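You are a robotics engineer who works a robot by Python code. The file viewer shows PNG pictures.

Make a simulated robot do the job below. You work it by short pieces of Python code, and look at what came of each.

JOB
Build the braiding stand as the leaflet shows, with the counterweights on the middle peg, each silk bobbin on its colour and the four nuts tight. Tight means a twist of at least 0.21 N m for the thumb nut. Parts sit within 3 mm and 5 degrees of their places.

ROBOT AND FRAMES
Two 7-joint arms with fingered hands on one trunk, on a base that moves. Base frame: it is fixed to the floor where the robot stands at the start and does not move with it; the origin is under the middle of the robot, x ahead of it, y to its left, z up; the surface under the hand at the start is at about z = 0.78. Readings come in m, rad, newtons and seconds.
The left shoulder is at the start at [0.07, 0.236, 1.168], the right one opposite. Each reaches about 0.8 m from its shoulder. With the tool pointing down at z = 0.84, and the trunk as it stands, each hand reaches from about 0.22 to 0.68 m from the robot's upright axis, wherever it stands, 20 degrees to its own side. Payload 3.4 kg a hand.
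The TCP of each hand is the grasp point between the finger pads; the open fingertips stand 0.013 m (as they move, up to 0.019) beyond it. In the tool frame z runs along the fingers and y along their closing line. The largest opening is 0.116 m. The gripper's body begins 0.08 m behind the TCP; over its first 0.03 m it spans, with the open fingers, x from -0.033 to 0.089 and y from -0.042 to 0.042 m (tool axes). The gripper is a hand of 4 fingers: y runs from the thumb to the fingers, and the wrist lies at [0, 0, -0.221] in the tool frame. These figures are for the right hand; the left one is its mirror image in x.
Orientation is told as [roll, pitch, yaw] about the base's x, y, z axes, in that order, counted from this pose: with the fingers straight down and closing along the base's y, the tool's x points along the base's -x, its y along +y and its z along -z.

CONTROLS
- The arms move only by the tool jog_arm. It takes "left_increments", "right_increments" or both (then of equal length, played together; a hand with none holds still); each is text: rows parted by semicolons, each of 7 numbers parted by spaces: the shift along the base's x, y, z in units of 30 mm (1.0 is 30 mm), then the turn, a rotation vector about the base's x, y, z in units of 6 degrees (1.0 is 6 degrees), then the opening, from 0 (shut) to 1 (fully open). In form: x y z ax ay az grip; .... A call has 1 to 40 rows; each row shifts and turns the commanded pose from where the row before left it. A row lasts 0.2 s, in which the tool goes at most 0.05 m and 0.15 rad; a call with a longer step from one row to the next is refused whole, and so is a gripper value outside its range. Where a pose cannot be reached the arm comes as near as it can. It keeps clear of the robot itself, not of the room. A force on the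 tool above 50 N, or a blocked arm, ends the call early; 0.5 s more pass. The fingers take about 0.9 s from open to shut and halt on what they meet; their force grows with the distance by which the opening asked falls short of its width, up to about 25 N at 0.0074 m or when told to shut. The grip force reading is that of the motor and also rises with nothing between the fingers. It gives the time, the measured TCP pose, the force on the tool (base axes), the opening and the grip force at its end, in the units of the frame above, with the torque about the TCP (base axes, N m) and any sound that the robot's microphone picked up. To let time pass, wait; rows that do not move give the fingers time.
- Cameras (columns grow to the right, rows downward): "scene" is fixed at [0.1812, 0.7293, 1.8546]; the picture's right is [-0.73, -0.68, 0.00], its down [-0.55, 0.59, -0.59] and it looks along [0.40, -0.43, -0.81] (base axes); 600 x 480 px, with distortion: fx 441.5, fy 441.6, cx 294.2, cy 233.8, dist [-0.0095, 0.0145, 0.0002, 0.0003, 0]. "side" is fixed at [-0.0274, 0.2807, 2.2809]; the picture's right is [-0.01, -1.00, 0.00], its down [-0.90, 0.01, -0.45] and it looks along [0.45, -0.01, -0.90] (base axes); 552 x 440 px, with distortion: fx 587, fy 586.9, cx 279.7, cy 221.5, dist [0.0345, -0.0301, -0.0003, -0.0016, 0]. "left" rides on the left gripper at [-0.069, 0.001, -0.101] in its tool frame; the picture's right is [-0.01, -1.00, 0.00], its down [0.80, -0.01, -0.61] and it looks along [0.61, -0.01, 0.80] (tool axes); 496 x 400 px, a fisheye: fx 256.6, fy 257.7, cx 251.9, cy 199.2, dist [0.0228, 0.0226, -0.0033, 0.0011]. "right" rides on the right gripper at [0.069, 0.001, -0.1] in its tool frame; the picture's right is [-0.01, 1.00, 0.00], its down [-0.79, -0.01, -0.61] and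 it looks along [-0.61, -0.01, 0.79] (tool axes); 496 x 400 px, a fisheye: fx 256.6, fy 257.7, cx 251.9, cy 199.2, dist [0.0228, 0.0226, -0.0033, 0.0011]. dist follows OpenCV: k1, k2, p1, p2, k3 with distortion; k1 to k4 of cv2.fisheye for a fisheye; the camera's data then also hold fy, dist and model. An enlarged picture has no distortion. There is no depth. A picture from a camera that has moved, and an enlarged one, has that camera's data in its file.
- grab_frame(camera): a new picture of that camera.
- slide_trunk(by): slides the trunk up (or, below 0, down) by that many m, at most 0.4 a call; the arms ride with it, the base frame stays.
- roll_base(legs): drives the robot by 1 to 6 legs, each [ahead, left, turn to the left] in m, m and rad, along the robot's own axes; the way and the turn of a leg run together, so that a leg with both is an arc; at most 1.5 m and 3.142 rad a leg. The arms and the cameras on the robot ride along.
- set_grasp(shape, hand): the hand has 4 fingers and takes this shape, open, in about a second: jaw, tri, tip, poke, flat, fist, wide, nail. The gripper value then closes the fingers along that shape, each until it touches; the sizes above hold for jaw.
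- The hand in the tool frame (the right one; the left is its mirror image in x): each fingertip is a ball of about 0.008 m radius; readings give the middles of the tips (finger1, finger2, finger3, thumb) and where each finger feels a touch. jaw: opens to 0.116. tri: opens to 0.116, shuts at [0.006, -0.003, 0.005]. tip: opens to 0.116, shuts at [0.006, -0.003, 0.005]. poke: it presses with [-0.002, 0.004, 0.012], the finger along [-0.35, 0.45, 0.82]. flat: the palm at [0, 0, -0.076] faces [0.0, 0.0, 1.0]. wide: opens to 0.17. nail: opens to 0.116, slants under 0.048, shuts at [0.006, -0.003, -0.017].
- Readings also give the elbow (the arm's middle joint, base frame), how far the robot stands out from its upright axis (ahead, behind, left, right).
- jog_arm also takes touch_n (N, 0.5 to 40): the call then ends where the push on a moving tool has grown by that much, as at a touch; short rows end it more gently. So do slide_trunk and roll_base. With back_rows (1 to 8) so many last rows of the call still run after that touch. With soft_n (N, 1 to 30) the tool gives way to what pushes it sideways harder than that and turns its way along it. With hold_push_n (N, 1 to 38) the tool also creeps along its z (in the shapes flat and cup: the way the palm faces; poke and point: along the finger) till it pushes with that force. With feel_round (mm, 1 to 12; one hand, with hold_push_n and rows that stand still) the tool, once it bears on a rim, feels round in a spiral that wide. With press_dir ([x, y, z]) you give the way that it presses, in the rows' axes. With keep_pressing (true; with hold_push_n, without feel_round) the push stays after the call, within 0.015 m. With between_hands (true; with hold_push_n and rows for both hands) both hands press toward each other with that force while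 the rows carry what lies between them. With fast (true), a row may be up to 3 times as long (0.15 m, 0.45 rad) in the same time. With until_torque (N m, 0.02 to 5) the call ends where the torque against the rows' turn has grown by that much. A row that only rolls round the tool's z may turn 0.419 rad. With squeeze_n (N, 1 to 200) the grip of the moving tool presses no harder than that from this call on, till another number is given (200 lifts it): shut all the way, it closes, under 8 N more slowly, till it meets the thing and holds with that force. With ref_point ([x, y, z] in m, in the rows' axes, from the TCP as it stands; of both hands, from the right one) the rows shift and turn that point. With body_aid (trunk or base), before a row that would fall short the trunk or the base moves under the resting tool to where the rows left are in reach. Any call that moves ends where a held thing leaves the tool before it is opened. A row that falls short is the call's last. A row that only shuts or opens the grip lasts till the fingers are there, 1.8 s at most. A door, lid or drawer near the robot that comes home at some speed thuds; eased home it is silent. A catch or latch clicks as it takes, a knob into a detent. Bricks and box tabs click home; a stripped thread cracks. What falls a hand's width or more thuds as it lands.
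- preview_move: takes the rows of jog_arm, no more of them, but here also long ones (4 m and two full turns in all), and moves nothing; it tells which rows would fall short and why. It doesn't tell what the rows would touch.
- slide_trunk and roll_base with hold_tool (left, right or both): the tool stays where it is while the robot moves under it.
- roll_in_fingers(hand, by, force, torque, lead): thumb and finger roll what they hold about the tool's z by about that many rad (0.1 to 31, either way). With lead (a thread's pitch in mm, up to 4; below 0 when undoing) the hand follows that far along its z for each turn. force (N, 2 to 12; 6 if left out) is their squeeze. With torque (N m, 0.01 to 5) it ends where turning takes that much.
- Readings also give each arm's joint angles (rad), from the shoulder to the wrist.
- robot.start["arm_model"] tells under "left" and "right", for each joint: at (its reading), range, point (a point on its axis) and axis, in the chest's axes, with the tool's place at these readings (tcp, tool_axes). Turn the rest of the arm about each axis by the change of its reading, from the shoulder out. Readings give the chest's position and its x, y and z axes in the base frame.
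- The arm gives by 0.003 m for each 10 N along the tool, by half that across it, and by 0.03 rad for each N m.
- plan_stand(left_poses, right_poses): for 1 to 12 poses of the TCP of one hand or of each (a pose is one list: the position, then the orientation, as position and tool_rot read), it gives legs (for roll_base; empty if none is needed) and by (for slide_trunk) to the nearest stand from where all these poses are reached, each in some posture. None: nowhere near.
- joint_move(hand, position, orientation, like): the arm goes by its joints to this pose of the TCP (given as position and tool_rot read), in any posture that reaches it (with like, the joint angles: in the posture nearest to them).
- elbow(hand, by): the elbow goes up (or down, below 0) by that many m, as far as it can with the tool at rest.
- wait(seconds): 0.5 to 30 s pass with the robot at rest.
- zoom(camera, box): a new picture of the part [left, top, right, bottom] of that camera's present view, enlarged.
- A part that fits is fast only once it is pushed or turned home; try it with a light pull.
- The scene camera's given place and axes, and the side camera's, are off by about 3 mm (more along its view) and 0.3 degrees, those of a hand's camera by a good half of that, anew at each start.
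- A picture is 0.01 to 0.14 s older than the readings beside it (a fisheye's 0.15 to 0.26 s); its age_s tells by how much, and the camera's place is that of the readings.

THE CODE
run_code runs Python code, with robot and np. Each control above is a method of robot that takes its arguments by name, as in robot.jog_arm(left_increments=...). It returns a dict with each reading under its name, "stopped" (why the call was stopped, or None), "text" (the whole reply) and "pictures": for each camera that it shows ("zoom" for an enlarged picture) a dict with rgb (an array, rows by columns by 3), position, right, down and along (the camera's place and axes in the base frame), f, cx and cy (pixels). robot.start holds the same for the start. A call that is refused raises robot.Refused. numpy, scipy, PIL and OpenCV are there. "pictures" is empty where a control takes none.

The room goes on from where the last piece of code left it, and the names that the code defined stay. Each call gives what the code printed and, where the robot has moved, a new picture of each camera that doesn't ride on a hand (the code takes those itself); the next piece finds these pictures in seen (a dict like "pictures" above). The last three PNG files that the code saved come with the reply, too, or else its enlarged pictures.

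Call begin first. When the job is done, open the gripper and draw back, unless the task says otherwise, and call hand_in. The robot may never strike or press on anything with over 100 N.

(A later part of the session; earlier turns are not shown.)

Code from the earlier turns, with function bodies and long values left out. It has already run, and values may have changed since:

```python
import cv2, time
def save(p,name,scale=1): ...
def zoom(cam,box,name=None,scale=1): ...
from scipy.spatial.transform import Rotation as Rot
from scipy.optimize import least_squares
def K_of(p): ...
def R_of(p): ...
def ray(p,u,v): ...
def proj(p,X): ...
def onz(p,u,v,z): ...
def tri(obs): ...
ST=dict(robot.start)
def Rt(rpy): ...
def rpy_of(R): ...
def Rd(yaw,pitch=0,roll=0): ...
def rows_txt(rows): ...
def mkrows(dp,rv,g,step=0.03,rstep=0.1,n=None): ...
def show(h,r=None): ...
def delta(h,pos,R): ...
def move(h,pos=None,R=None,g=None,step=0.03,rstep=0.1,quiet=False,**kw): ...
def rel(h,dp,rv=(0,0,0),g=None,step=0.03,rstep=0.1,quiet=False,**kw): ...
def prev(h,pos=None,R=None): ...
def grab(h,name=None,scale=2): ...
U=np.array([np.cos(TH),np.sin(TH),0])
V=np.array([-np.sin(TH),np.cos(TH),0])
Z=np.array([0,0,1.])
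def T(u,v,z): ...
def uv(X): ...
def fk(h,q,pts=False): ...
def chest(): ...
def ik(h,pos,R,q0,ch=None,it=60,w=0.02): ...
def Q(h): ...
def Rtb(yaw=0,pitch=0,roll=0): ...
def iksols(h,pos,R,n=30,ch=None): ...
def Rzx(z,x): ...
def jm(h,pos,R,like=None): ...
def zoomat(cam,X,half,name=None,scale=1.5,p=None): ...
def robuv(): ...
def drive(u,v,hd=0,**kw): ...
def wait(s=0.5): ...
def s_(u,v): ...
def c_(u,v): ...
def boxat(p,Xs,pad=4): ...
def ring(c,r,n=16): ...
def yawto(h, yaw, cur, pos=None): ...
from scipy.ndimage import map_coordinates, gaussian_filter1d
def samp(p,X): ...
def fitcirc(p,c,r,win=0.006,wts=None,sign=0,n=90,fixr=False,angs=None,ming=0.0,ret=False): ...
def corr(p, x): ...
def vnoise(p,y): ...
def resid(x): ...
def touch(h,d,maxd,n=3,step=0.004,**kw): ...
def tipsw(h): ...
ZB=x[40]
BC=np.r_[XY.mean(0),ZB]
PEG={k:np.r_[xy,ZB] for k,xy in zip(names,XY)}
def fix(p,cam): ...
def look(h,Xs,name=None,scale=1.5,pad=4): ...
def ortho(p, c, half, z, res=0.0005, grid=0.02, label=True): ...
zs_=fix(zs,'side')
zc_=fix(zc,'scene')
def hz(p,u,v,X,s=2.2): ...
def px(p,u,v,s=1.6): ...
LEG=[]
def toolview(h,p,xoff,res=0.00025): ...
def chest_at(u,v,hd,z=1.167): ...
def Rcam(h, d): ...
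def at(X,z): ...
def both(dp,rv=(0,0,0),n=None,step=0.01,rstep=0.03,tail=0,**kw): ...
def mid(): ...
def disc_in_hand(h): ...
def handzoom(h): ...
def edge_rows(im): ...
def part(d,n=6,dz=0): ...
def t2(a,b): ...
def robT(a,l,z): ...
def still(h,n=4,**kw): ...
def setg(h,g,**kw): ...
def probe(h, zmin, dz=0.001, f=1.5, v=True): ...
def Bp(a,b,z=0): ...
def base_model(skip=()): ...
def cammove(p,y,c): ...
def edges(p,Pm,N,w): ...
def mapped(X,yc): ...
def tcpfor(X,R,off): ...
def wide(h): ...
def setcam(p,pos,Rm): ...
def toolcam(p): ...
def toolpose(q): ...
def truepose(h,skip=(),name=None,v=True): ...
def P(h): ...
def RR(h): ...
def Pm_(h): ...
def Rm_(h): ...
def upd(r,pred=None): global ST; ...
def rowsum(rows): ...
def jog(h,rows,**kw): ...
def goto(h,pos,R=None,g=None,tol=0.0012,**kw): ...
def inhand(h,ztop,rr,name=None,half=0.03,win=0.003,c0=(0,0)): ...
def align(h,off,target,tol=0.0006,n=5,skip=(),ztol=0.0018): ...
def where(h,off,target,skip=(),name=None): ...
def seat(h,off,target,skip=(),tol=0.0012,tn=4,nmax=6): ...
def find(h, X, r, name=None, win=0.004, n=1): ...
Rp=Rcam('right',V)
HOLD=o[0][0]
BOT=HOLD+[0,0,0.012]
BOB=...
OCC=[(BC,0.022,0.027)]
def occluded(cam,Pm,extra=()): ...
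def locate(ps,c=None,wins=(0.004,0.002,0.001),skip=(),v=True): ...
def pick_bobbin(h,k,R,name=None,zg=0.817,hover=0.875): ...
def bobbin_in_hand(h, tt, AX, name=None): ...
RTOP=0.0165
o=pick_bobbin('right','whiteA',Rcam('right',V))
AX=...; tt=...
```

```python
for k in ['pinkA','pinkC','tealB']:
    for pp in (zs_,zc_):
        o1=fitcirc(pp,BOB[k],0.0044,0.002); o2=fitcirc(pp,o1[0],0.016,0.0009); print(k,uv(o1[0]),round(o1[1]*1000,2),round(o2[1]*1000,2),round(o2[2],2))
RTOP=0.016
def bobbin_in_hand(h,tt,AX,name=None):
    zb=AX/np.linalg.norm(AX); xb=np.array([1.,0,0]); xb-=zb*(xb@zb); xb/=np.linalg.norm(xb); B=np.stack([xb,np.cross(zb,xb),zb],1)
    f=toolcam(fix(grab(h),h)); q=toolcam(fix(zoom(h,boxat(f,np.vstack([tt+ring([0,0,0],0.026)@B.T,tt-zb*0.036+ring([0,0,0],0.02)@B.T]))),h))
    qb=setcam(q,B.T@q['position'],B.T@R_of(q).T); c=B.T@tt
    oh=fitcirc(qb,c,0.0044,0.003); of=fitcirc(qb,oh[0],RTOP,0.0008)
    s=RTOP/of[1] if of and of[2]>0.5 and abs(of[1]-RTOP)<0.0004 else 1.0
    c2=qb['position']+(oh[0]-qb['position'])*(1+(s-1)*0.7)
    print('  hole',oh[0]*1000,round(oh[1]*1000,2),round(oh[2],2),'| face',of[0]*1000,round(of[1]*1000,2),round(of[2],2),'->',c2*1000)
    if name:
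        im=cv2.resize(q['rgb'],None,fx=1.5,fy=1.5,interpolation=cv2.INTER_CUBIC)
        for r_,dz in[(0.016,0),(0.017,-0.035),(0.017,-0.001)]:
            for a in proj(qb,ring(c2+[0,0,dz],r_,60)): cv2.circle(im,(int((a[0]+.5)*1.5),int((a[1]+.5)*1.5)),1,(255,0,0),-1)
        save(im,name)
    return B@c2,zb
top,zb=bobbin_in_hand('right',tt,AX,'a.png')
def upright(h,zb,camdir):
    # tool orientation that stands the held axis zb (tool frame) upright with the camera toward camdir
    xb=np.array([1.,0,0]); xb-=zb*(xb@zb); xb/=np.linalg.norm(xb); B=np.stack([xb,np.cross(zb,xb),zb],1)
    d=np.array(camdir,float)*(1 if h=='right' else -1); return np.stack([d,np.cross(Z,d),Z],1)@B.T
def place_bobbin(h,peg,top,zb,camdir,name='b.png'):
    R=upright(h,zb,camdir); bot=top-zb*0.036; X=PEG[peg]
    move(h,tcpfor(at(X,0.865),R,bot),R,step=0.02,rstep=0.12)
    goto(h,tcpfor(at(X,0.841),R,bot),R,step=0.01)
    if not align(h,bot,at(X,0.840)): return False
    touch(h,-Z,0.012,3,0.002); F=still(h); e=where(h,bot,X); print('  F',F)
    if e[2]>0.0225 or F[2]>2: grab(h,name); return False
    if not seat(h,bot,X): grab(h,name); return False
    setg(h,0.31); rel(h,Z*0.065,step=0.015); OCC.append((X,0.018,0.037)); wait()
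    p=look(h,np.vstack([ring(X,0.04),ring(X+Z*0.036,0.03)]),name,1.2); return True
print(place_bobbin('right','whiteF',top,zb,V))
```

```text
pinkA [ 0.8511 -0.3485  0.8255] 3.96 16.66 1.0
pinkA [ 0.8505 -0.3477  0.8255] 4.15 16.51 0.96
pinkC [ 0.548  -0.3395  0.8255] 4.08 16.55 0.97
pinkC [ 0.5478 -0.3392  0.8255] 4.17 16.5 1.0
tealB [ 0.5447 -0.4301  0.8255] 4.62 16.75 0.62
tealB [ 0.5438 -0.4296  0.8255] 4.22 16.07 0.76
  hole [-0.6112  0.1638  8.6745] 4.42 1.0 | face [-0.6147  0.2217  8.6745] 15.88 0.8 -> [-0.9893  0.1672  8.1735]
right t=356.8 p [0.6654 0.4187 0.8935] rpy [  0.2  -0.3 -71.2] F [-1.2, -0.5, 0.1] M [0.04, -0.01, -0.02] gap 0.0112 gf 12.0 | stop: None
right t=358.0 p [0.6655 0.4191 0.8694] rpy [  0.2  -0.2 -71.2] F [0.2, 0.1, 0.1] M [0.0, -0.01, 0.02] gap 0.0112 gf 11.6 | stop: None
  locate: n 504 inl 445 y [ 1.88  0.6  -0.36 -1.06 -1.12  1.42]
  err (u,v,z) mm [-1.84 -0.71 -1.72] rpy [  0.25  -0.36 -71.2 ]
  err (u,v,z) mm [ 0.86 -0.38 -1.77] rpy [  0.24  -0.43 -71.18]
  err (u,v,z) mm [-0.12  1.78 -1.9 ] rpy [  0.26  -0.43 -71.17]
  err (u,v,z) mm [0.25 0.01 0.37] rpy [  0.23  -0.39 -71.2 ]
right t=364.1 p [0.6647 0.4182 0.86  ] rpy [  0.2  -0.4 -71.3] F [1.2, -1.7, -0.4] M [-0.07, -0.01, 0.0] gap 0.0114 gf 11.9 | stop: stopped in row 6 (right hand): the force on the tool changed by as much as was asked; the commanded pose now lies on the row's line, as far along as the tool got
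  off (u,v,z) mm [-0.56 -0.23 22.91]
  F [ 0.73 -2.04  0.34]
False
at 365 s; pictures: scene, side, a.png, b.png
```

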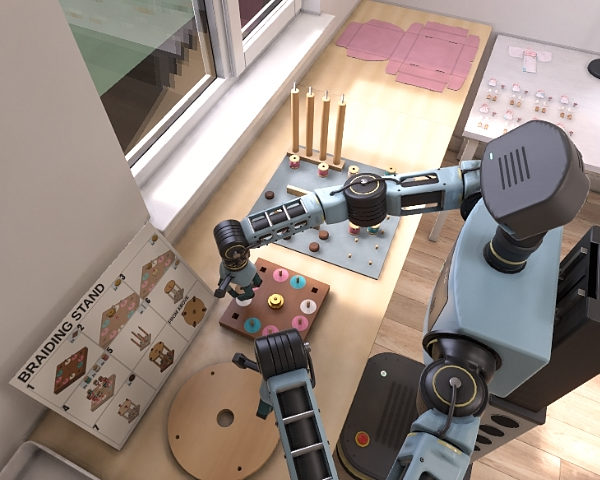

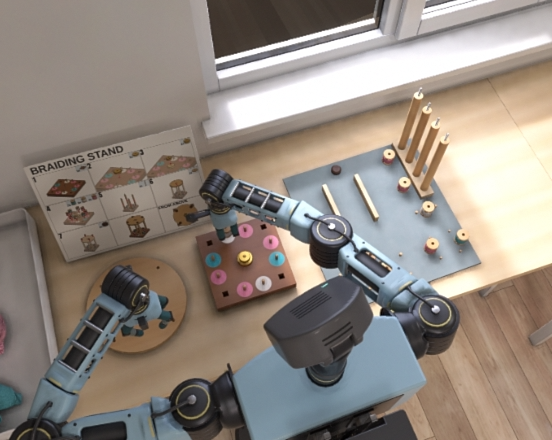

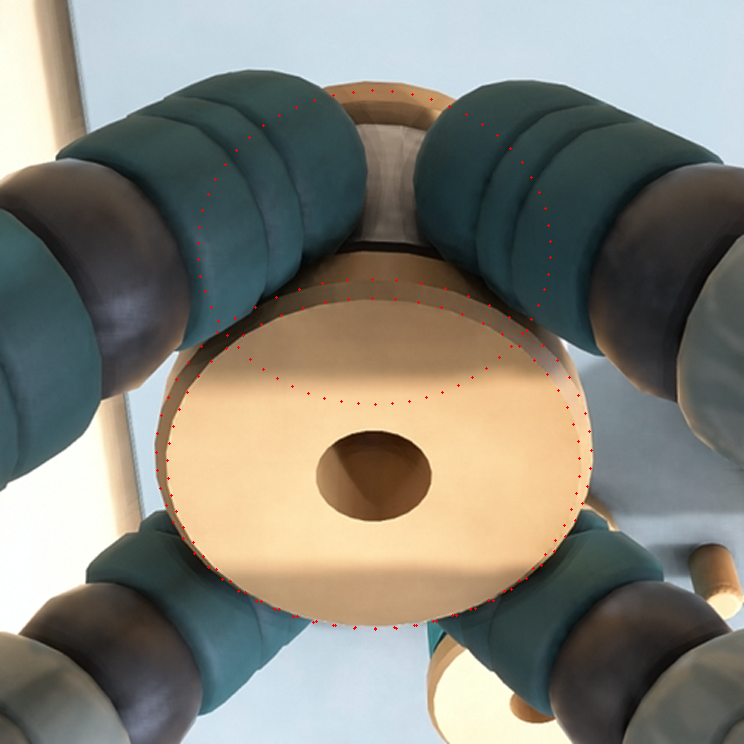

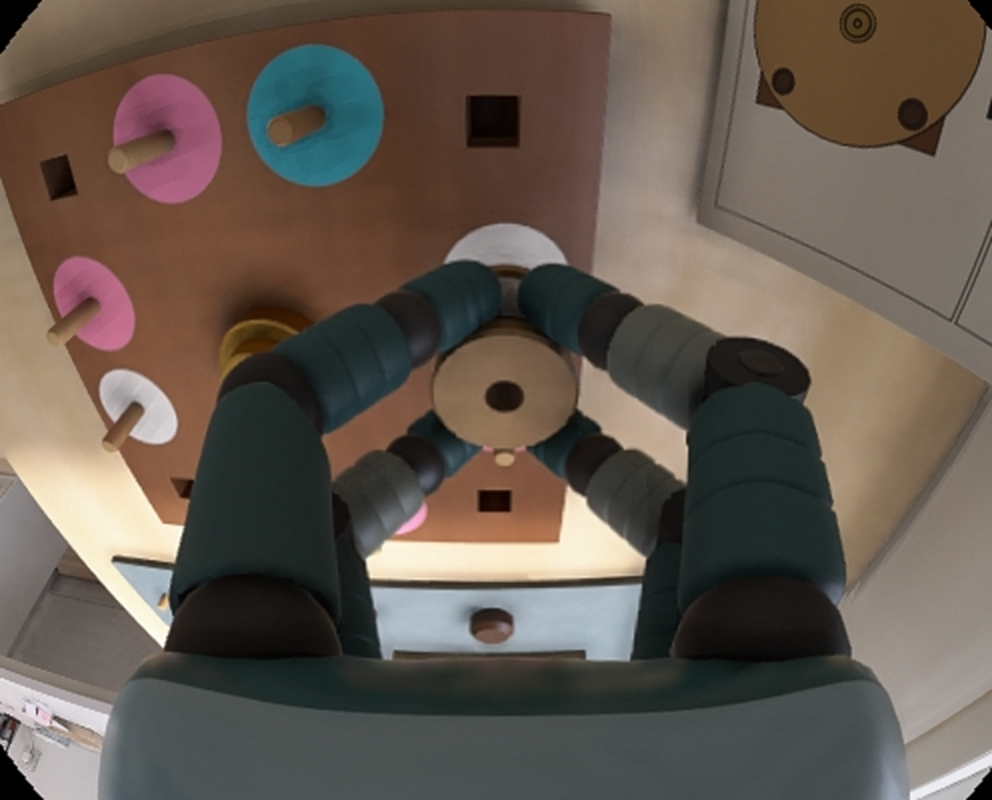

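```python
def finish_bobbin(h,peg,bot,name='b.png'):
    X=PEG[peg]
    if not seat(h,bot,X,nmax=8): grab(h,name); return False
    setg(h,0.31); rel(h,Z*0.065,step=0.015); OCC.append((X,0.018,0.037)); wait()
    p=look(h,np.vstack([ring(X,0.04),ring(X+Z*0.036,0.03)]),name,1.2); return True
print(finish_bobbin('right','whiteF',top-zb*0.036))
```

```text
off (u,v,z) mm [-0.58 -0.2  22.91]
  F [ 1.07 -2.01  0.24]
  off (u,v,z) mm [-0.5  -0.68  0.14]
  F [ 1.41 -2.77  0.59]
right t=372.2 p [0.6619 0.4188 0.9026] rpy [  0.3  -0.2 -71.2] F [0.4, 0.0, -0.5] M [0.0, 0.0, -0.01] gap 0.0365 gf 0.0 | stop: None
True
at 373 s; pictures: scene, side, b.png
```

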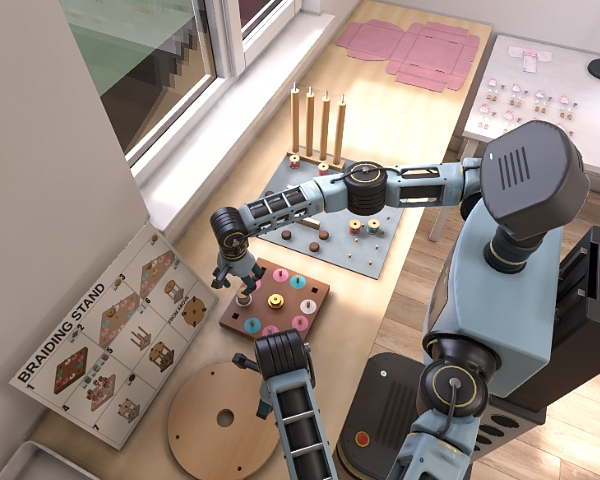

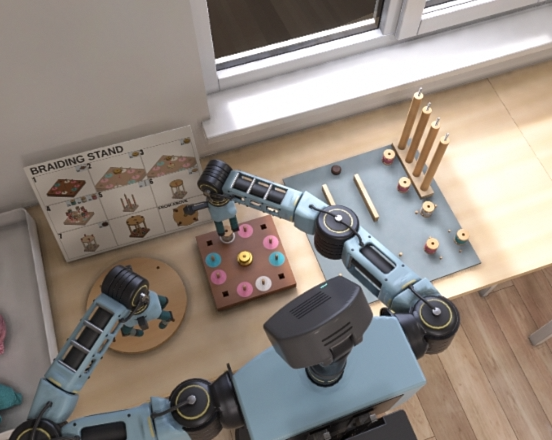

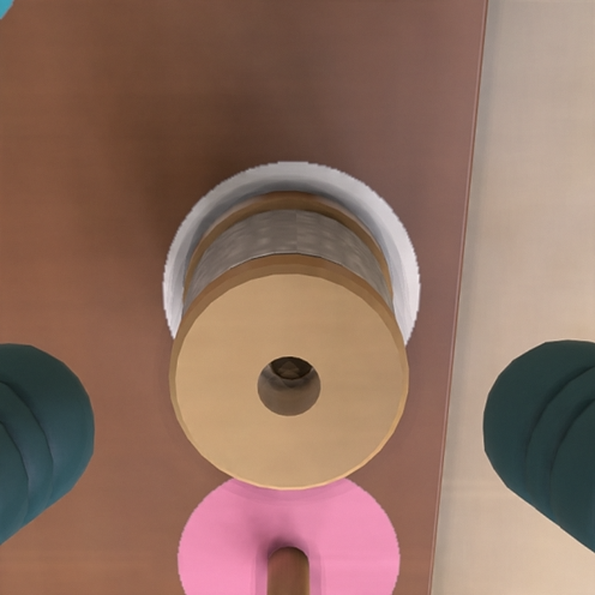

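```python
tp,Rm,qz,qf=truepose('right'); X=PEG['whiteF']
z=fix(zoom('right',boxat(qf,np.vstack([ring(X,0.025),ring(X+Z*0.036,0.025)]))),'right'); z=setcam(z,qz['position'],R_of(qz).T)
move('right',at(BC,0.93),Rcam('right',V)); move('right',at(BOB['tealA'],0.92),Rcam('right',T(np.cos(0.45),np.sin(0.45),0)),rstep=0.14)
a=look('side',ring(X+Z*0.03,0.04)); b=look('scene',ring(X+Z*0.03,0.04))
ob=[]
for pp in(z,a,b):
    o=fitcirc(pp,X+Z*0.036,0.0044,0.003); ob.append((pp,*proj(pp,o[0])[0]))
Xt,rs=tri(ob); print((uv(Xt)-uv(X))*1000,rs*1000)
o=fitcirc(z,Xt,0.0044,0.001); o2=fitcirc(z,Xt,0.016,0.0007); print(o[1:],o2[1:])
rs_=np.arange(0.014,0.023,0.0001); d=RR('right')@[1,0,0]; d=V
v_,_=samp(z,at(Xt,ZB+0.001)+rs_[:,None]*d); g=np.linalg.norm(gaussian_filter1d(v_,1.5,axis=0,order=1),axis=1)
from scipy.signal import find_peaks
print(rs_[find_peaks(g,height=2)[0]]*1000)
save(z,'a.png',1.5)
```

```text
locate: n 608 inl 533 y [ 1.27 -1.07  0.61 -0.29 -1.06  0.52]
right t=374.5 p [0.5934 0.367  0.927 ] rpy [ -0.1   0.1 -71.2] F [0.8, 0.1, 0.4] M [-0.02, 0.03, 0.01] gap 0.0365 gf 0.2 | stop: None
right t=377.7 p [ 0.5572 -0.0128  0.9183] rpy [  -0.1    0.5 -135.3] F [-0.4, -1.3, 0.1] M [-0.05, 0.01, 0.01] gap 0.0365 gf 0.1 | stop: None
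[-0.5554 -0.1302 35.0836] [0.2433 0.185  0.0594]
(np.float64(0.0044611566745386445), np.float64(1.0)) (np.float64(0.01629379555392528), np.float64(0.8888888888888888))
[14.2 15.5 16.  16.6 17.  18.2 19.6 21.2]
at 378 s; pictures: scene, side, a.png
```

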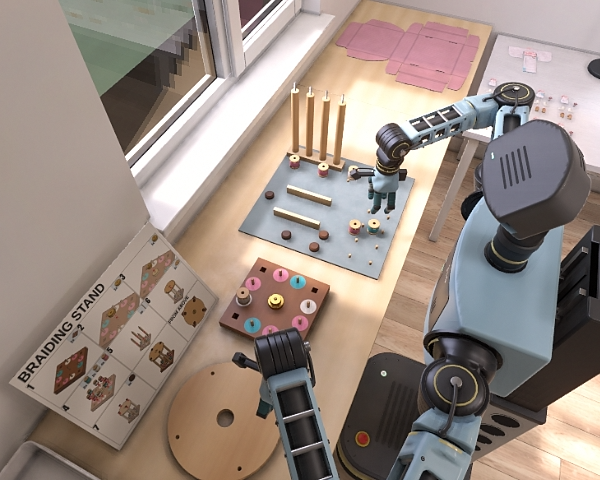

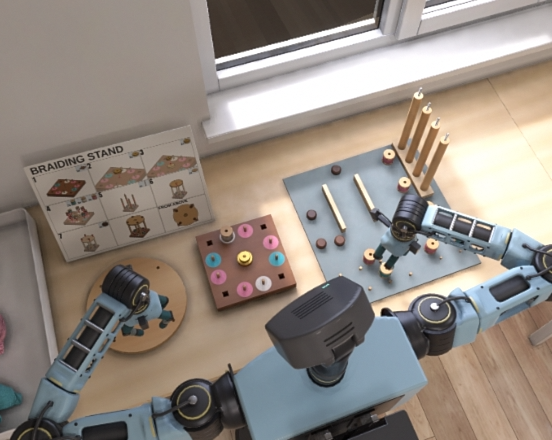

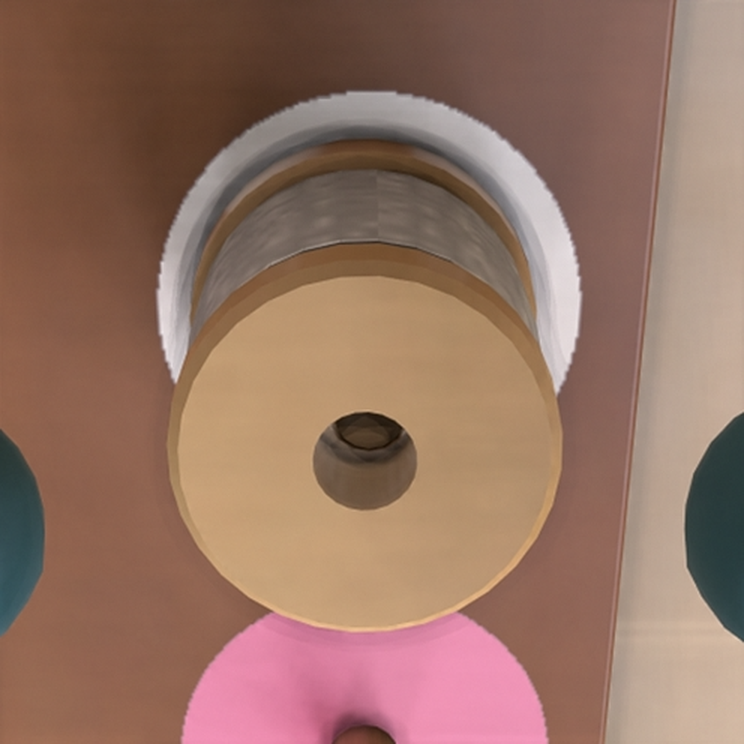

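```python
def bobbin_in_hand(h,tt,AX,name=None):
    zb=AX/np.linalg.norm(AX); xb=np.array([1.,0,0]); xb-=zb*(xb@zb); xb/=np.linalg.norm(xb); B=np.stack([xb,np.cross(zb,xb),zb],1)
    f=toolcam(fix(grab(h),h)); q=toolcam(fix(zoom(h,boxat(f,np.vstack([tt+ring([0,0,0],0.026)@B.T,tt-zb*0.036+ring([0,0,0],0.022)@B.T]))),h))
    qb=setcam(q,B.T@q['position'],B.T@R_of(q).T); c=B.T@tt
    oh=fitcirc(qb,c,0.0044,0.003); c2=oh[0]; sx=1 if h=='right' else -1
    rs=np.arange(0.0148,0.0195,0.00005); gs=0
    for a in np.radians([-8,-4,0,4,8]):
        v_,_=samp(qb,c2+[0,0,-0.035]+rs[:,None]*np.array([sx*np.cos(a),np.sin(a),0])); gs=gs+gaussian_filter1d(v_[:,2]-0.3*v_[:,0],3,order=1,mode='nearest')
    k=gs.argmax(); dx=(rs[k]-0.017)*sx if 3<k<len(rs)-4 else 0
    print('  hole',c2*1000,round(oh[1]*1000,2),round(oh[2],2),'| lower flange off by %.2f mm'%(dx*1000))
    cb_=c2+[0.75*dx,0,-0.036]
    if name:
        im=cv2.resize(q['rgb'],None,fx=1.2,fy=1.2,interpolation=cv2.INTER_CUBIC)
        for cc,r_ in[(c2,0.016),(c2+[dx,0,-0.035],0.017)]:
            for a in proj(qb,ring(cc,r_,60)): cv2.circle(im,(int((a[0]+.5)*1.2),int((a[1]+.5)*1.2)),1,(255,0,0),-1)
        save(im,name)
    return B@cb_,zb
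def place_bobbin(h,peg,bot,zb,camdir,name='b.png'):
    R=upright(h,zb,camdir); X=PEG[peg]
    move(h,tcpfor(at(X,0.868),R,bot),R,step=0.02,rstep=0.12)
    goto(h,tcpfor(at(X,0.840),R,bot),R,step=0.01)
    if not align(h,bot,at(X,0.840),n=6,ztol=0.0025): return False
    touch(h,-Z,0.012,4,0.002); F=still(h); e=where(h,bot,X); print('  F',F)
    if e[2]>0.0235 or F[2]>2: grab(h,name); return False
    return finish_bobbin(h,peg,bot,name)
def dirT(deg): return T(np.cos(np.radians(deg)),np.sin(np.radians(deg)),0)
o=pick_bobbin('right','tealA',Rcam('right',dirT(26)))
if o:
    bot,zb=bobbin_in_hand('right',*o,'a.png'); rel('right',Z*0.02)
    print(place_bobbin('right','tealL',bot,zb,U))
```

```text
right t=379.5 p [ 0.5606 -0.0104  0.8732] rpy [  -0.1    0.2 -134.7] F [-0.1, 0.3, -0.4] M [-0.03, 0.01, -0.02] gap 0.0381 gf 0.0 | stop: None
  found [ 0.5235 -0.1934  0.8255] 4.43 1.0 shift [-1.2194 -1.2194  0.    ]
right t=382.8 p [ 0.5603 -0.0119  0.8184] rpy [  -0.2    0.2 -135.2] F [0.3, -0.8, 0.8] M [0.01, -0.03, 0.01] gap 0.0381 gf 0.1 | stop: None
right t=385.7 p [ 0.5602 -0.0121  0.8181] rpy [  -0.2    0.3 -135.2] F [-0.6, -0.3, -0.3] M [0.0, 0.01, 0.0] gap 0.0097 gf 8.2 | stop: None
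  touch [[0.0137, 0.0057, 0.0033], [-0.0153, 0.0096, 0.0047], [-0.0145, -0.01, 0.0034], [0.0137, -0.0064, 0.0034]]
  F [ 0.13 -0.14 -0.24]
  hole [-0.6218 -0.1249  8.0445] 4.35 1.0 | lower flange off by 0.45 mm
right t=389.7 p [ 0.5589 -0.0111  0.9063] rpy [  -0.2    0.3 -135.1] F [-1.1, 0.0, 0.2] M [-0.01, 0.04, -0.01] gap 0.0097 gf 9.7 | stop: None
right t=395.8 p [0.5933 0.453  0.8972] rpy [   0.4    0.1 -160.8] F [-0.1, 0.0, -0.7] M [0.0, 0.01, 0.01] gap 0.0104 gf 12.0 | stop: None
right t=396.9 p [0.5923 0.4552 0.8671] rpy [   0.4    0.  -160.8] F [-0.5, -0.1, 0.3] M [0.0, -0.01, 0.03] gap 0.0104 gf 12.2 | stop: None
  locate: n 393 inl 343 y [ 0.74 -0.9   0.29  2.87  0.33  1.84]
  err (u,v,z) mm [ 1.04 -1.47 -0.27] rpy [   0.29    0.   -160.73]
  err (u,v,z) mm [ 0.64 -0.12 -1.33] rpy [   0.3     0.06 -160.72]
  err (u,v,z) mm [-0.3   0.46 -0.7 ] rpy [   0.3     0.04 -160.72]
right t=401.2 p [0.5959 0.453  0.8571] rpy [   0.4   -0.1 -160.7] F [-1.9, -2.0, -0.4] M [-0.05, 0.06, 0.02] gap 0.0104 gf 11.9 | stop: None
  off (u,v,z) mm [ 0.43 -0.64 19.19]
  F [-1.84 -0.97  0.69]
  off (u,v,z) mm [ 0.43 -0.63 19.19]
  F [-1.81 -1.31  0.49]
  off (u,v,z) mm [ 0.17 -1.1   0.66]
  F [-0.11  0.65  0.48]
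right t=409.0 p [0.5937 0.4533 0.9005] rpy [   0.2   -0.1 -160.8] F [-0.2, -1.1, -0.1] M [-0.02, 0.03, -0.03] gap 0.0374 gf 0.0 | stop: None
True
at 409 s; pictures: scene, side, a.png, b.png
```

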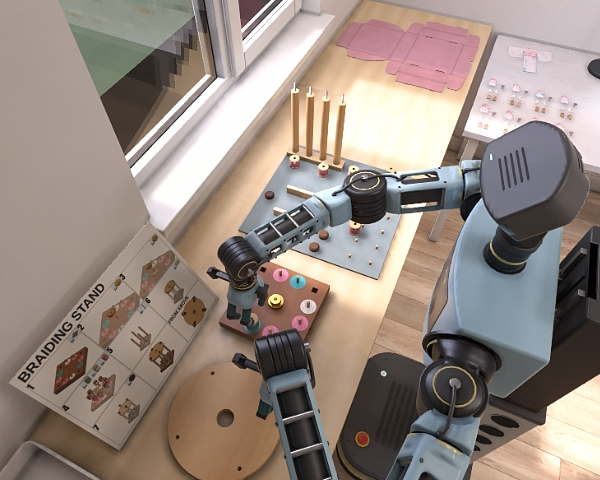

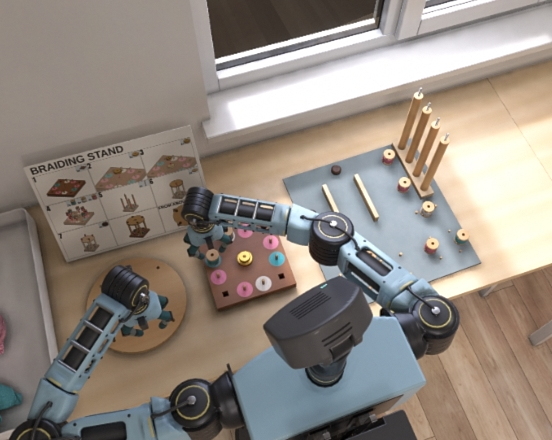

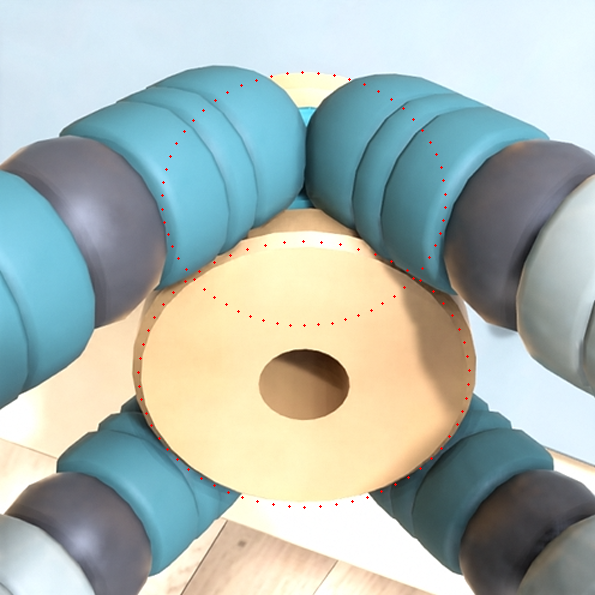

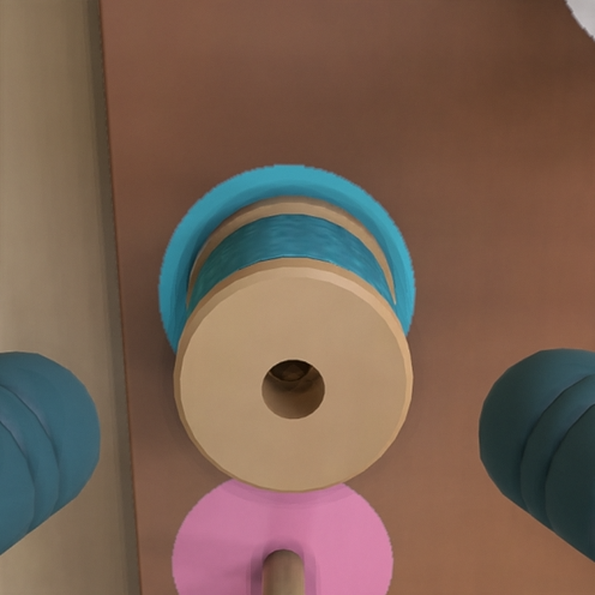

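```python
def do_bobbin(h,k,peg,Rpick,camdir,na='a.png',nb='b.png'):
    rel(h,Z*(0.925-P(h)[2]),quiet=True); move(h,at(BOB[k],0.925),Rpick,rstep=0.14,quiet=True)
    o=pick_bobbin(h,k,Rpick)
    if not o: return False
    global bot,zb
    bot,zb=bobbin_in_hand(h,*o,na); rel(h,Z*0.02,quiet=True)
    return place_bobbin(h,peg,bot,zb,camdir,nb)
print(do_bobbin('right','pinkD','pinkL',Rcam('right',U),U))
```

```text
right t=415.8 p [0.5986 0.0291 0.8743] rpy [  -0.1    0.1 -161.1] F [-0.7, 0.7, 0.5] M [0.04, -0.01, 0.02] gap 0.0386 gf 0.0 | stop: None
  found [ 0.575  -0.1688  0.8255] 4.43 1.0 shift [-0.7466 -1.5305  0.    ]
right t=419.9 p [0.597  0.0292 0.8161] rpy [  -0.1    0.1 -161.1] F [-0.4, -0.2, 0.0] M [-0.03, 0.04, -0.01] gap 0.0386 gf 0.1 | stop: None
right t=422.9 p [0.5982 0.03   0.8179] rpy [  -0.1    0.1 -161.1] F [-0.2, -0.3, 0.1] M [-0.01, 0.02, -0.01] gap 0.0103 gf 12.2 | stop: None
  touch [[0.0139, 0.0103, 0.0029], [-0.0145, 0.0093, 0.0039], [-0.0143, -0.0054, 0.0034], [0.0164, -0.0051, 0.0036]]
  F [-0.09 -0.16 -0.31]
  hole [ 0.5416 -1.639   8.6031] 4.45 1.0 | lower flange off by -0.30 mm
right t=432.5 p [0.5434 0.4392 0.898 ] rpy [   0.1   -0.1 -161.2] F [0.1, -0.6, -0.3] M [0.0, 0.01, -0.01] gap 0.0104 gf 11.6 | stop: None
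right t=434.5 p [0.5444 0.4376 0.8679] rpy [  -0.1    0.1 -161.2] F [-1.0, -0.3, -0.8] M [0.02, 0.03, 0.0] gap 0.0105 gf 11.7 | stop: None
  locate: n 322 inl 265 y [-0.38 -1.18 -0.13 -2.48 -0.99 -0.85]
  err (u,v,z) mm [-0.47 -0.17 -0.79] rpy [   0.15   -0.08 -161.26]
right t=436.8 p [0.545  0.44   0.8556] rpy [  -0.1    0.1 -161.2] F [0.3, -0.6, 0.2] M [0.01, 0.0, 0.01] gap 0.0104 gf 11.6 | stop: None
  off (u,v,z) mm [ 0.86  0.21 19.85]
  F [-0.21 -0.45 -0.22]
  off (u,v,z) mm [ 0.85  0.22 19.86]
  F [-0.53 -0.25 -0.46]
  off (u,v,z) mm [ 0.15 -0.86  0.3 ]
  F [-1.54  0.86  1.55]
right t=446.1 p [0.5434 0.4385 0.9029] rpy [  -0.1    0.  -161.3] F [0.2, 0.2, 0.2] M [0.0, -0.02, 0.02] gap 0.0357 gf 0.0 | stop: None
True
at 447 s; pictures: scene, side, a.png, b.png
```

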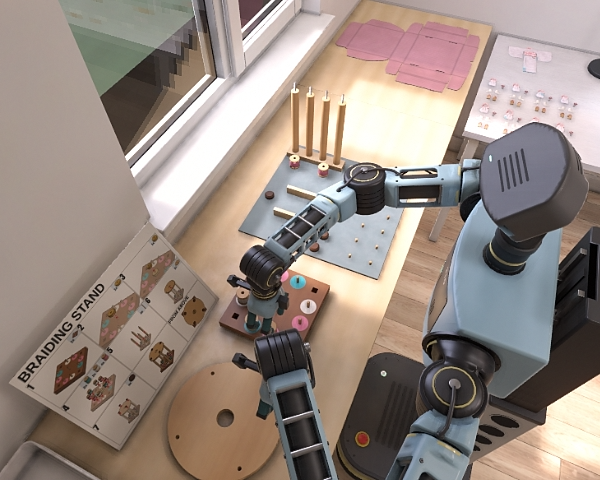

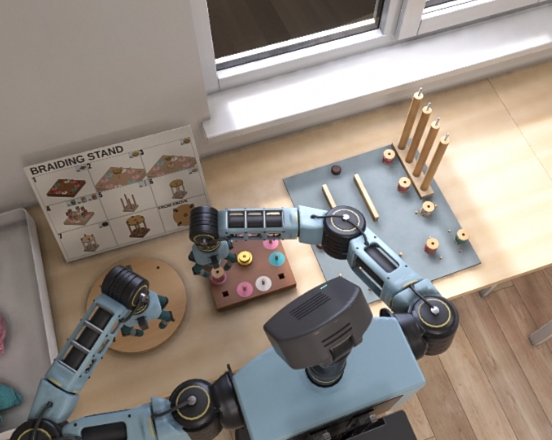

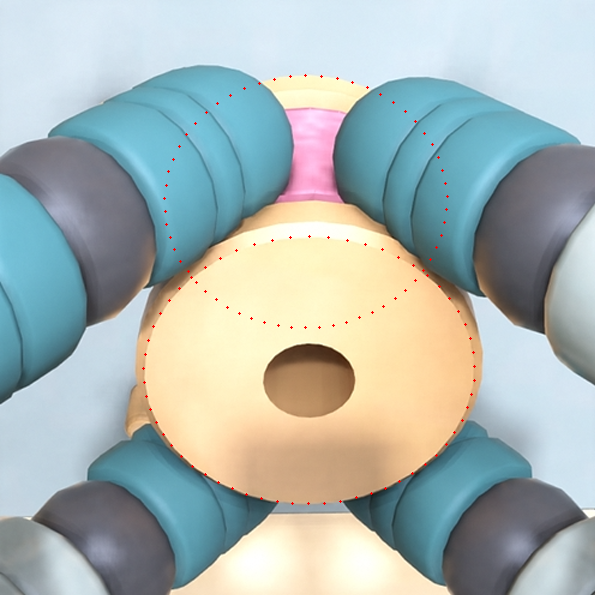

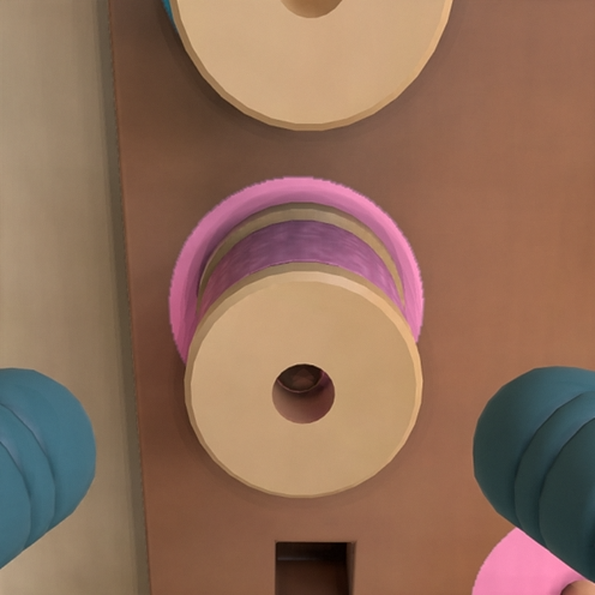

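```python
BOB['pinkC']=T(0.5479,-0.3393,0.8255); BOB['tealB']=T(0.544,-0.430,0.8255)
ok=do_bobbin('right','pinkC','pinkFR',Rcam('right',U),V,None,'a.png'); print(ok)
if ok: print(do_bobbin('right','tealB','tealR',Rcam('right',dirT(-30)),U,None,'b.png'))
```

```text
right t=453.5 p [ 0.6279 -0.1402  0.8726] rpy [  -0.1    0.  -161.2] F [-0.2, -0.2, 0.7] M [-0.03, 0.03, -0.01] gap 0.0376 gf 0.1 | stop: None
  found [ 0.5476 -0.3414  0.8255] 4.45 1.0 shift [-0.3182 -2.1422  0.    ]
right t=456.9 p [ 0.6283 -0.1448  0.8174] rpy [  -0.2   -0.1 -160.7] F [0.0, 0.3, 1.0] M [-0.01, 0.01, -0.04] gap 0.0376 gf 0.1 | stop: None
right t=459.8 p [ 0.6284 -0.145   0.8172] rpy [  -0.1   -0.1 -160.7] F [0.0, -0.3, -0.6] M [0.02, -0.01, 0.0] gap 0.011 gf 8.3 | stop: None
  touch [[0.0139, 0.0091, 0.0044], [-0.0136, 0.0076, 0.0038], [-0.0138, -0.0079, 0.004], [0.0151, -0.0084, 0.0033]]
  F [-0.16  0.32  0.07]
  hole [-0.6461 -0.416   8.3798] 4.52 1.0 | lower flange off by 0.30 mm
right t=470.1 p [0.6802 0.3703 0.8952] rpy [  0.1   0.1 -71.1] F [0.5, 0.7, -1.0] M [-0.02, 0.01, 0.0] gap 0.0101 gf 8.5 | stop: None
right t=471.2 p [0.6808 0.3683 0.868 ] rpy [ -0.2  -0.1 -71.2] F [0.2, -0.1, 0.5] M [0.01, -0.02, -0.01] gap 0.0101 gf 8.8 | stop: None
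  locate: n 359 inl 311 y [-0.93 -0.43  0.56  1.52  0.79 -0.95]
  err (u,v,z) mm [-0.42 -0.84 -1.09] rpy [  0.01   0.04 -71.19]
  err (u,v,z) mm [ 0.59  0.07 -1.63] rpy [  0.1   -0.14 -71.19]
right t=474.3 p [0.6799 0.3683 0.856 ] rpy [ -0.2  -0.1 -71.2] F [-0.1, 0.5, 0.3] M [0.01, -0.02, -0.02] gap 0.0101 gf 8.6 | stop: None
  off (u,v,z) mm [ 0.17  0.01 20.3 ]
  F [-0.08  0.13 -0.46]
  off (u,v,z) mm [ 0.17  0.02 20.31]
  F [ 0.19 -0.07 -0.53]
  off (u,v,z) mm [-0.   -0.52 -0.63]
  F [ 0.03 -0.07 -0.45]
right t=481.5 p [0.6785 0.3681 0.9019] rpy [ -0.1  -0.1 -71.2] F [0.5, 0.1, 0.1] M [-0.01, -0.01, 0.03] gap 0.0358 gf 0.0 | stop: None
True
right t=488.9 p [ 0.6551 -0.23    0.8728] rpy [  0.   -0.1 169. ] F [-0.7, 0.5, 0.3] M [0.0, -0.04, 0.02] gap 0.0377 gf 0.1 | stop: None
  found [ 0.5435 -0.431   0.8255] 4.45 1.0 shift [-0.5049 -1.0241  0.    ]
right t=492.2 p [ 0.6552 -0.2286  0.8184] rpy [  0.   -0.1 169. ] F [-0.1, 0.3, 0.2] M [0.01, 0.0, 0.01] gap 0.0377 gf 0.1 | stop: None
right t=495.3 p [ 0.6551 -0.2286  0.8183] rpy [  0.   -0.1 169. ] F [0.2, -0.1, 0.2] M [-0.01, 0.02, 0.0] gap 0.0091 gf 8.1 | stop: None
  touch [[0.0143, 0.0087, 0.0028], [-0.0137, 0.008, 0.0042], [-0.0135, -0.0093, 0.0029], [0.0146, -0.0068, 0.0041]]
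  F [-0.08  0.19 -0.25]
  hole [0.6295 0.2112 8.0547] 4.43 1.0 | lower flange off by -0.40 mm
right t=504.9 p [0.5957 0.2831 0.8988] rpy [   0.1    0.2 -161.1] F [0.6, 0.3, -1.6] M [0.02, 0.02, 0.03] gap 0.0093 gf 8.1 | stop: None
right t=506.9 p [0.5965 0.2808 0.8686] rpy [  -0.1    0.2 -161.1] F [-0.5, -0.2, -0.6] M [0.02, 0.03, 0.01] gap 0.0094 gf 8.1 | stop: None
  locate: n 404 inl 371 y [-1.61  0.17 -0.35  2.31 -0.4   0.6 ]
  err (u,v,z) mm [-1.31 -0.48 -0.8 ] rpy [  -0.07    0.27 -161.04]
  err (u,v,z) mm [-0.1   0.12 -0.57] rpy [  -0.17    0.28 -161.04]
right t=510.4 p [0.5946 0.2804 0.8565] rpy [   0.1    0.2 -161.1] F [0.5, 0.0, -0.2] M [-0.04, 0.02, 0.02] gap 0.0098 gf 8.2 | stop: None
  off (u,v,z) mm [ 0.19  0.13 18.42]
  F [-0.25 -0.24 -0.62]
  off (u,v,z) mm [ 0.2   0.11 18.47]
  F [-0.35  0.   -0.28]
  off (u,v,z) mm [-0.35  0.31  0.92]
  F [ 1.01 -1.6   0.5 ]
right t=517.6 p [0.595  0.2794 0.9027] rpy [  -0.1    0.3 -161.1] F [-0.3, 0.7, 0.1] M [-0.01, -0.01, 0.0] gap 0.0356 gf 0.1 | stop: None
True
at 518 s; pictures: scene, side, a.png, b.png
```

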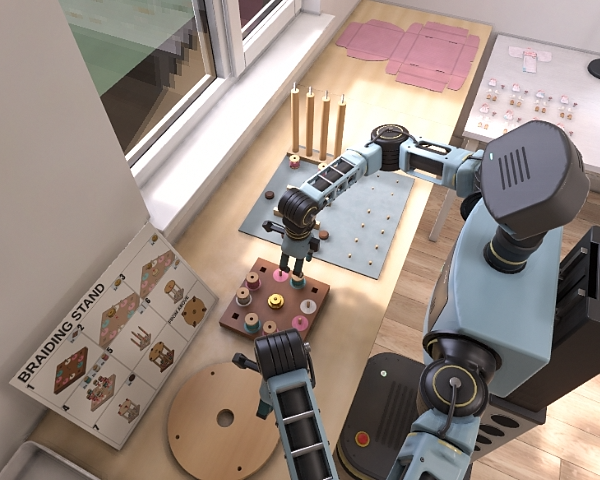

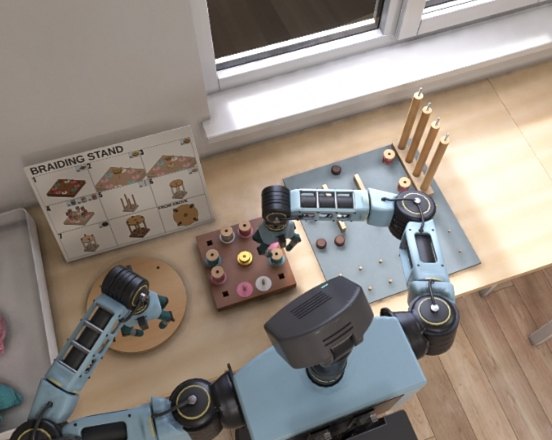

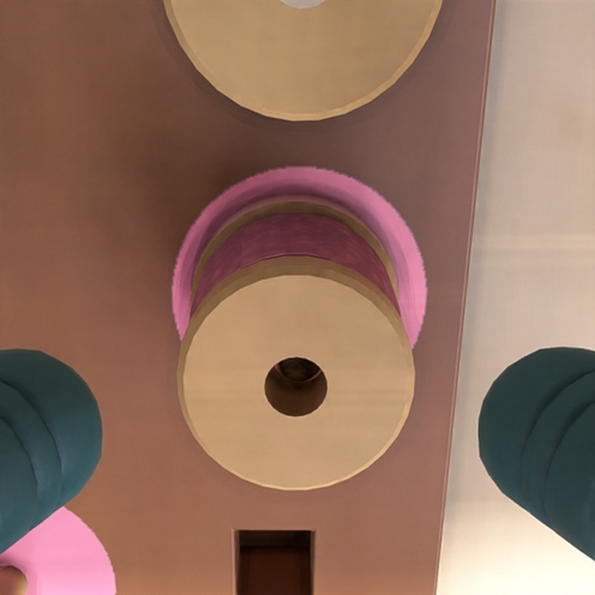

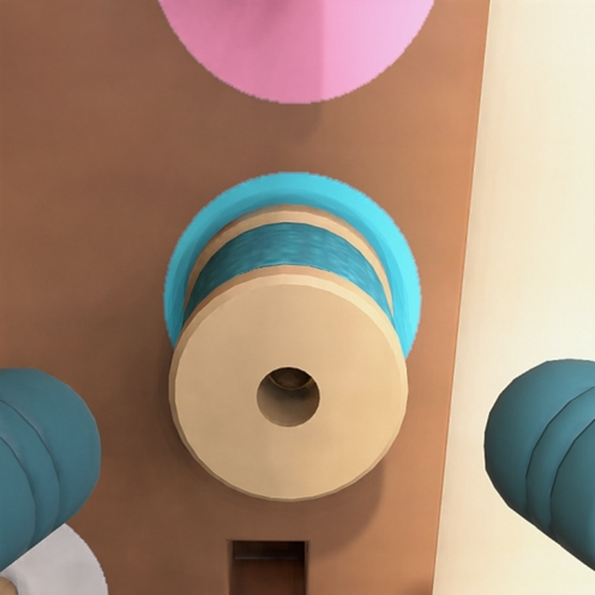

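```python
POSTS=[(at(X,0.79),at(X,1.078)) for X in LEG]
def spheres(h,pos,R,el,g=0.33):
    sx=1 if h=='right' else -1; yt=0.006+0.06*g; S=[]
    for a in(-0.019,0.019):
        for b in(-1,1):
            for t in np.linspace(0,1,4):
                S.append(([a,b*(yt+t*0.028*(1-g)),0.0045-0.04*t],0.008+0.003*t)); S.append(([a,b*((yt+0.028*(1-g))*(1-t)+0.029*t),-0.035-0.045*t],0.011))
            for zz in(-0.09,-0.11,-0.13): S.append(([a*0.8,b*0.024,zz],0.02))
    S+=[([sx*0.072,0,-0.103],0.022),([sx*0.05,0,-0.13],0.014),([-sx*0.05,0,-0.15],0.022),([0,0,-0.16],0.04),([0,0,-0.221],0.058)]
    C=[(pos+R@np.array(c),r) for c,r in S]; w=pos+R@np.array([0,0,-0.221])
    if el is not None:
        C+=[(w+(el-w)*t,0.045) for t in np.linspace(0.15,0.9,8)]+[(el,0.068)]
    return C
def clear(h,pos,R,el,g=0.33,posts=None):
    best=(9,None)
    for i,(c,r) in enumerate(spheres(h,pos,R,el,g)):
        for a,b in (POSTS if posts is None else posts):
            z=np.clip(c[2],a[2],b[2]); d=np.linalg.norm(c-at(a,z))-r-0.012
            if d<best[0]: best=(d,i)
    return best
def tilt(R,d,deg):
    # lean the wrist toward the horizontal direction d
    return Rot.from_rotvec(np.cross(Z,d)*np.radians(deg)).as_matrix()@R
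def test(h,X,R,q0,ch=None,zs=(0.925,0.817),g=0.33):
    for z in zs:
        pos=at(X,z-0.0045)-R[:,2]*0.0045; q0,e,el=ik(h,pos,R,q0,ch); print(h,z,np.round(q0,2),'%.4f'%e,'elbow',uv(el),'clear %.3f (%d)'%clear(h,pos,R,el,g))
d=dirT(160); RwB=tilt(Rcam('right',d),d,12); q0=Q('right').copy(); q0[6]=2.3
test('right',BOB['whiteB'],RwB,q0)
for k in ['pinkB','pinkA']:
    for st in [(0.21,0.12,0),(0.21,0.0,0),(0.19,-0.05,20)]:
        q0=Q('right').copy(); q0[6]=-2; print(k,st); test('right',BOB[k],tilt(Rcam('right',V),V,18),q0,chest_at(*st))
    for st in [(0.21,-0.35,0),(0.19,-0.3,-20)]:
        q0=Q('left').copy(); q0[6]=1; print(k,st); test('left',BOB[k],tilt(Rcam('left',V),V,18),q0,chest_at(*st))
```

```text
right 0.925 [ 1.19  1.56 -1.28  1.74 -1.7   1.31  2.12] 0.0000 elbow [ 0.3072 -0.3892  1.1666] clear 0.022 (46)
right 0.817 [ 1.05  1.46 -1.42  1.63 -1.77  1.02  2.16] 0.0000 elbow [ 0.3271 -0.385   1.1453] clear 0.021 (46)
pinkB (0.21, 0.12, 0)
right 0.925 [ 1.41  1.01 -1.43  1.27 -1.96  1.63 -2.89] 0.0000 elbow [ 0.4484 -0.3305  1.1434] clear 0.014 (11)
right 0.817 [ 1.23  0.93 -1.49  1.14 -1.99  1.39 -2.86] 0.0000 elbow [ 0.4568 -0.3162  1.1068] clear 0.014 (11)
pinkB (0.21, 0.0, 0)
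right 0.925 [ 1.42  0.85 -1.46  1.43 -1.93  1.73 -2.59] 0.0000 elbow [ 0.479  -0.4223  1.1411] clear 0.014 (11)
right 0.817 [ 1.25  0.79 -1.53  1.31 -2.01  1.51 -2.56] 0.0000 elbow [ 0.4824 -0.4086  1.102 ] clear 0.014 (11)
pinkB (0.19, -0.05, 20)
right 0.925 [ 1.32  1.35 -1.38  1.75 -1.87  1.74 -2.42] 0.0000 elbow [ 0.5057 -0.4639  1.1509] clear 0.014 (11)
right 0.817 [ 1.15  1.27 -1.5   1.64 -1.95  1.47 -2.36] 0.0000 elbow [ 0.5163 -0.4516  1.1255] clear 0.014 (11)
pinkB (0.21, -0.35, 0)
left 0.925 [ 1.33  0.3  -1.31  1.26 -1.65  1.42  0.91] 0.0002 elbow [ 0.543  -0.0573  1.1118] clear 0.014 (22)
left 0.817 [ 1.17  0.26 -1.39  1.13 -1.73  1.24  0.81] 0.0000 elbow [ 0.5322 -0.0705  1.0676] clear 0.014 (22)
pinkB (0.19, -0.3, -20)
left 0.925 [ 1.29  0.74 -1.29  1.55 -1.64  1.38  1.12] 0.0001 elbow [ 0.5935 -0.0195  1.1144] clear 0.014 (22)
left 0.817 [ 1.12  0.69 -1.36  1.44 -1.74  1.17  1.04] 0.0000 elbow [ 0.5847 -0.0286  1.0745] clear 0.014 (22)
pinkA (0.21, 0.12, 0)
right 0.925 [ 1.66  0.6  -2.02  0.69 -1.57  1.37 -3.  ] 0.0297 elbow [ 0.5201 -0.2476  1.1776] clear 0.015 (0)
right 0.817 [ 1.44  0.52 -2.    0.55 -1.57  1.18 -3.  ] 0.0346 elbow [ 0.5257 -0.229   1.1229] clear 0.015 (0)
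pinkA (0.21, 0.0, 0)
right 0.925 [ 1.49  0.33 -1.49  0.49 -1.96  1.58 -2.98] 0.0001 elbow [ 0.5469 -0.2966  1.1491] clear 0.015 (0)
right 0.817 [ 1.36  0.21 -1.84  0.27 -1.65  1.31 -3.  ] 0.0086 elbow [ 0.5455 -0.2653  1.1044] clear 0.015 (0)
pinkA (0.19, -0.05, 20)
right 0.925 [ 1.4   1.01 -1.4   1.15 -1.94  1.7  -2.68] 0.0001 elbow [ 0.5686 -0.3933  1.1427] clear 0.015 (0)
right 0.817 [ 1.22  0.92 -1.45  1.   -1.95  1.46 -2.66] 0.0001 elbow [ 0.5724 -0.3749  1.1051] clear 0.015 (0)
pinkA (0.21, -0.35, 0)
left 0.925 [ 1.46 -0.12 -1.27  0.32 -1.63  1.42  0.41] 0.0144 elbow [ 0.5469 -0.1728  1.1461] clear 0.015 (33)
left 0.817 [ 1.26 -0.06 -1.34  0.43 -1.64  1.24  0.41] 0.0314 elbow [ 0.5401 -0.1555  1.0912] clear 0.015 (33)
pinkA (0.19, -0.3, -20)
left 0.925 [ 1.37  0.46 -1.26  0.88 -1.62  1.42  0.73] 0.0001 elbow [ 0.6076 -0.0949  1.1256] clear 0.015 (33)
left 0.817 [ 1.22  0.36 -1.28  0.69 -1.64  1.23  0.59] 0.0003 elbow [ 0.5971 -0.1187  1.0836] clear 0.015 (33)
at 518 s; pictures: none, as the robot has not moved
```

```python
rel('right',Z*0.025,quiet=True)
move('right',T(0.56,-0.1,0.925),Rcam('right',-V),rstep=0.14)
move('right',T(0.56,-0.33,0.925),RwB,rstep=0.14); print(Q('right'))
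move('right',at(BOB['whiteB']-U*0.02,0.90),RwB,step=0.015)
print(clear('right',P('right'),RR('right'),np.array(ST['right_elbow'])))
o=pick_bobbin('right','whiteB',RwB)
if o:
    bot,zb=bobbin_in_hand('right',*o,'a.png'); rel('right',-U*0.09+V*0.04+Z*0.02)
```

```text
right t=521.8 p [0.5638 0.0867 0.9237] rpy [ -0.2  -0.3 109. ] F [-0.7, -1.0, 0.2] M [0.01, 0.01, -0.02] gap 0.0356 gf 0.1 | stop: None
right t=525.8 p [ 0.6372 -0.1296  0.9266] rpy [  0.2 -12.   -0.9] F [-0.2, 0.4, 0.0] M [0.0, -0.03, -0.01] gap 0.0356 gf 0.3 | stop: None
[ 1.044  1.909 -1.223  2.211 -1.667  1.183  2.29 ]
right t=527.7 p [ 0.7221 -0.1502  0.901 ] rpy [  0.2 -11.9  -0.9] F [0.3, -0.6, 0.3] M [0.01, 0.03, -0.02] gap 0.0356 gf 0.0 | stop: None
(np.float64(0.03964323351202359), 46)
right t=528.7 p [ 0.7403 -0.1443  0.8743] rpy [  0.2 -11.9  -0.9] F [-0.1, 0.7, -0.6] M [0.0, 0.01, -0.01] gap 0.0376 gf 0.0 | stop: None
  found [ 0.6536 -0.3811  0.8255] 4.42 1.0 shift [-0.4416 -2.7399  0.    ]
right t=532.1 p [ 0.7387 -0.147   0.815 ] rpy [ -0.1 -12.2  -1.3] F [0.1, -0.1, 1.0] M [-0.05, 0.01, 0.01] gap 0.0376 gf 0.0 | stop: None
right t=534.9 p [ 0.7389 -0.1473  0.8148] rpy [ -0.1 -12.2  -1.3] F [-0.2, -0.3, 1.0] M [0.0, -0.01, -0.03] gap 0.0104 gf 11.9 | stop: None
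  touch [[0.0136, 0.0067, 0.0044], [-0.0147, 0.0082, 0.0031], [-0.0149, -0.0117, 0.0039], [0.0145, -0.0057, 0.0042]]
  F [-0.28  0.14 -0.08]
  hole [-3.8473  1.021   9.2369] 4.71 1.0 | lower flange off by -0.15 mm
right t=539.7 p [ 0.6425 -0.1384  0.9013] rpy [ -0.2 -12.4  -1.2] F [-0.3, 0.6, 0.3] M [0.0, -0.02, -0.02] gap 0.0103 gf 11.9 | stop: None
at 540 s; pictures: scene, side, a.png
```

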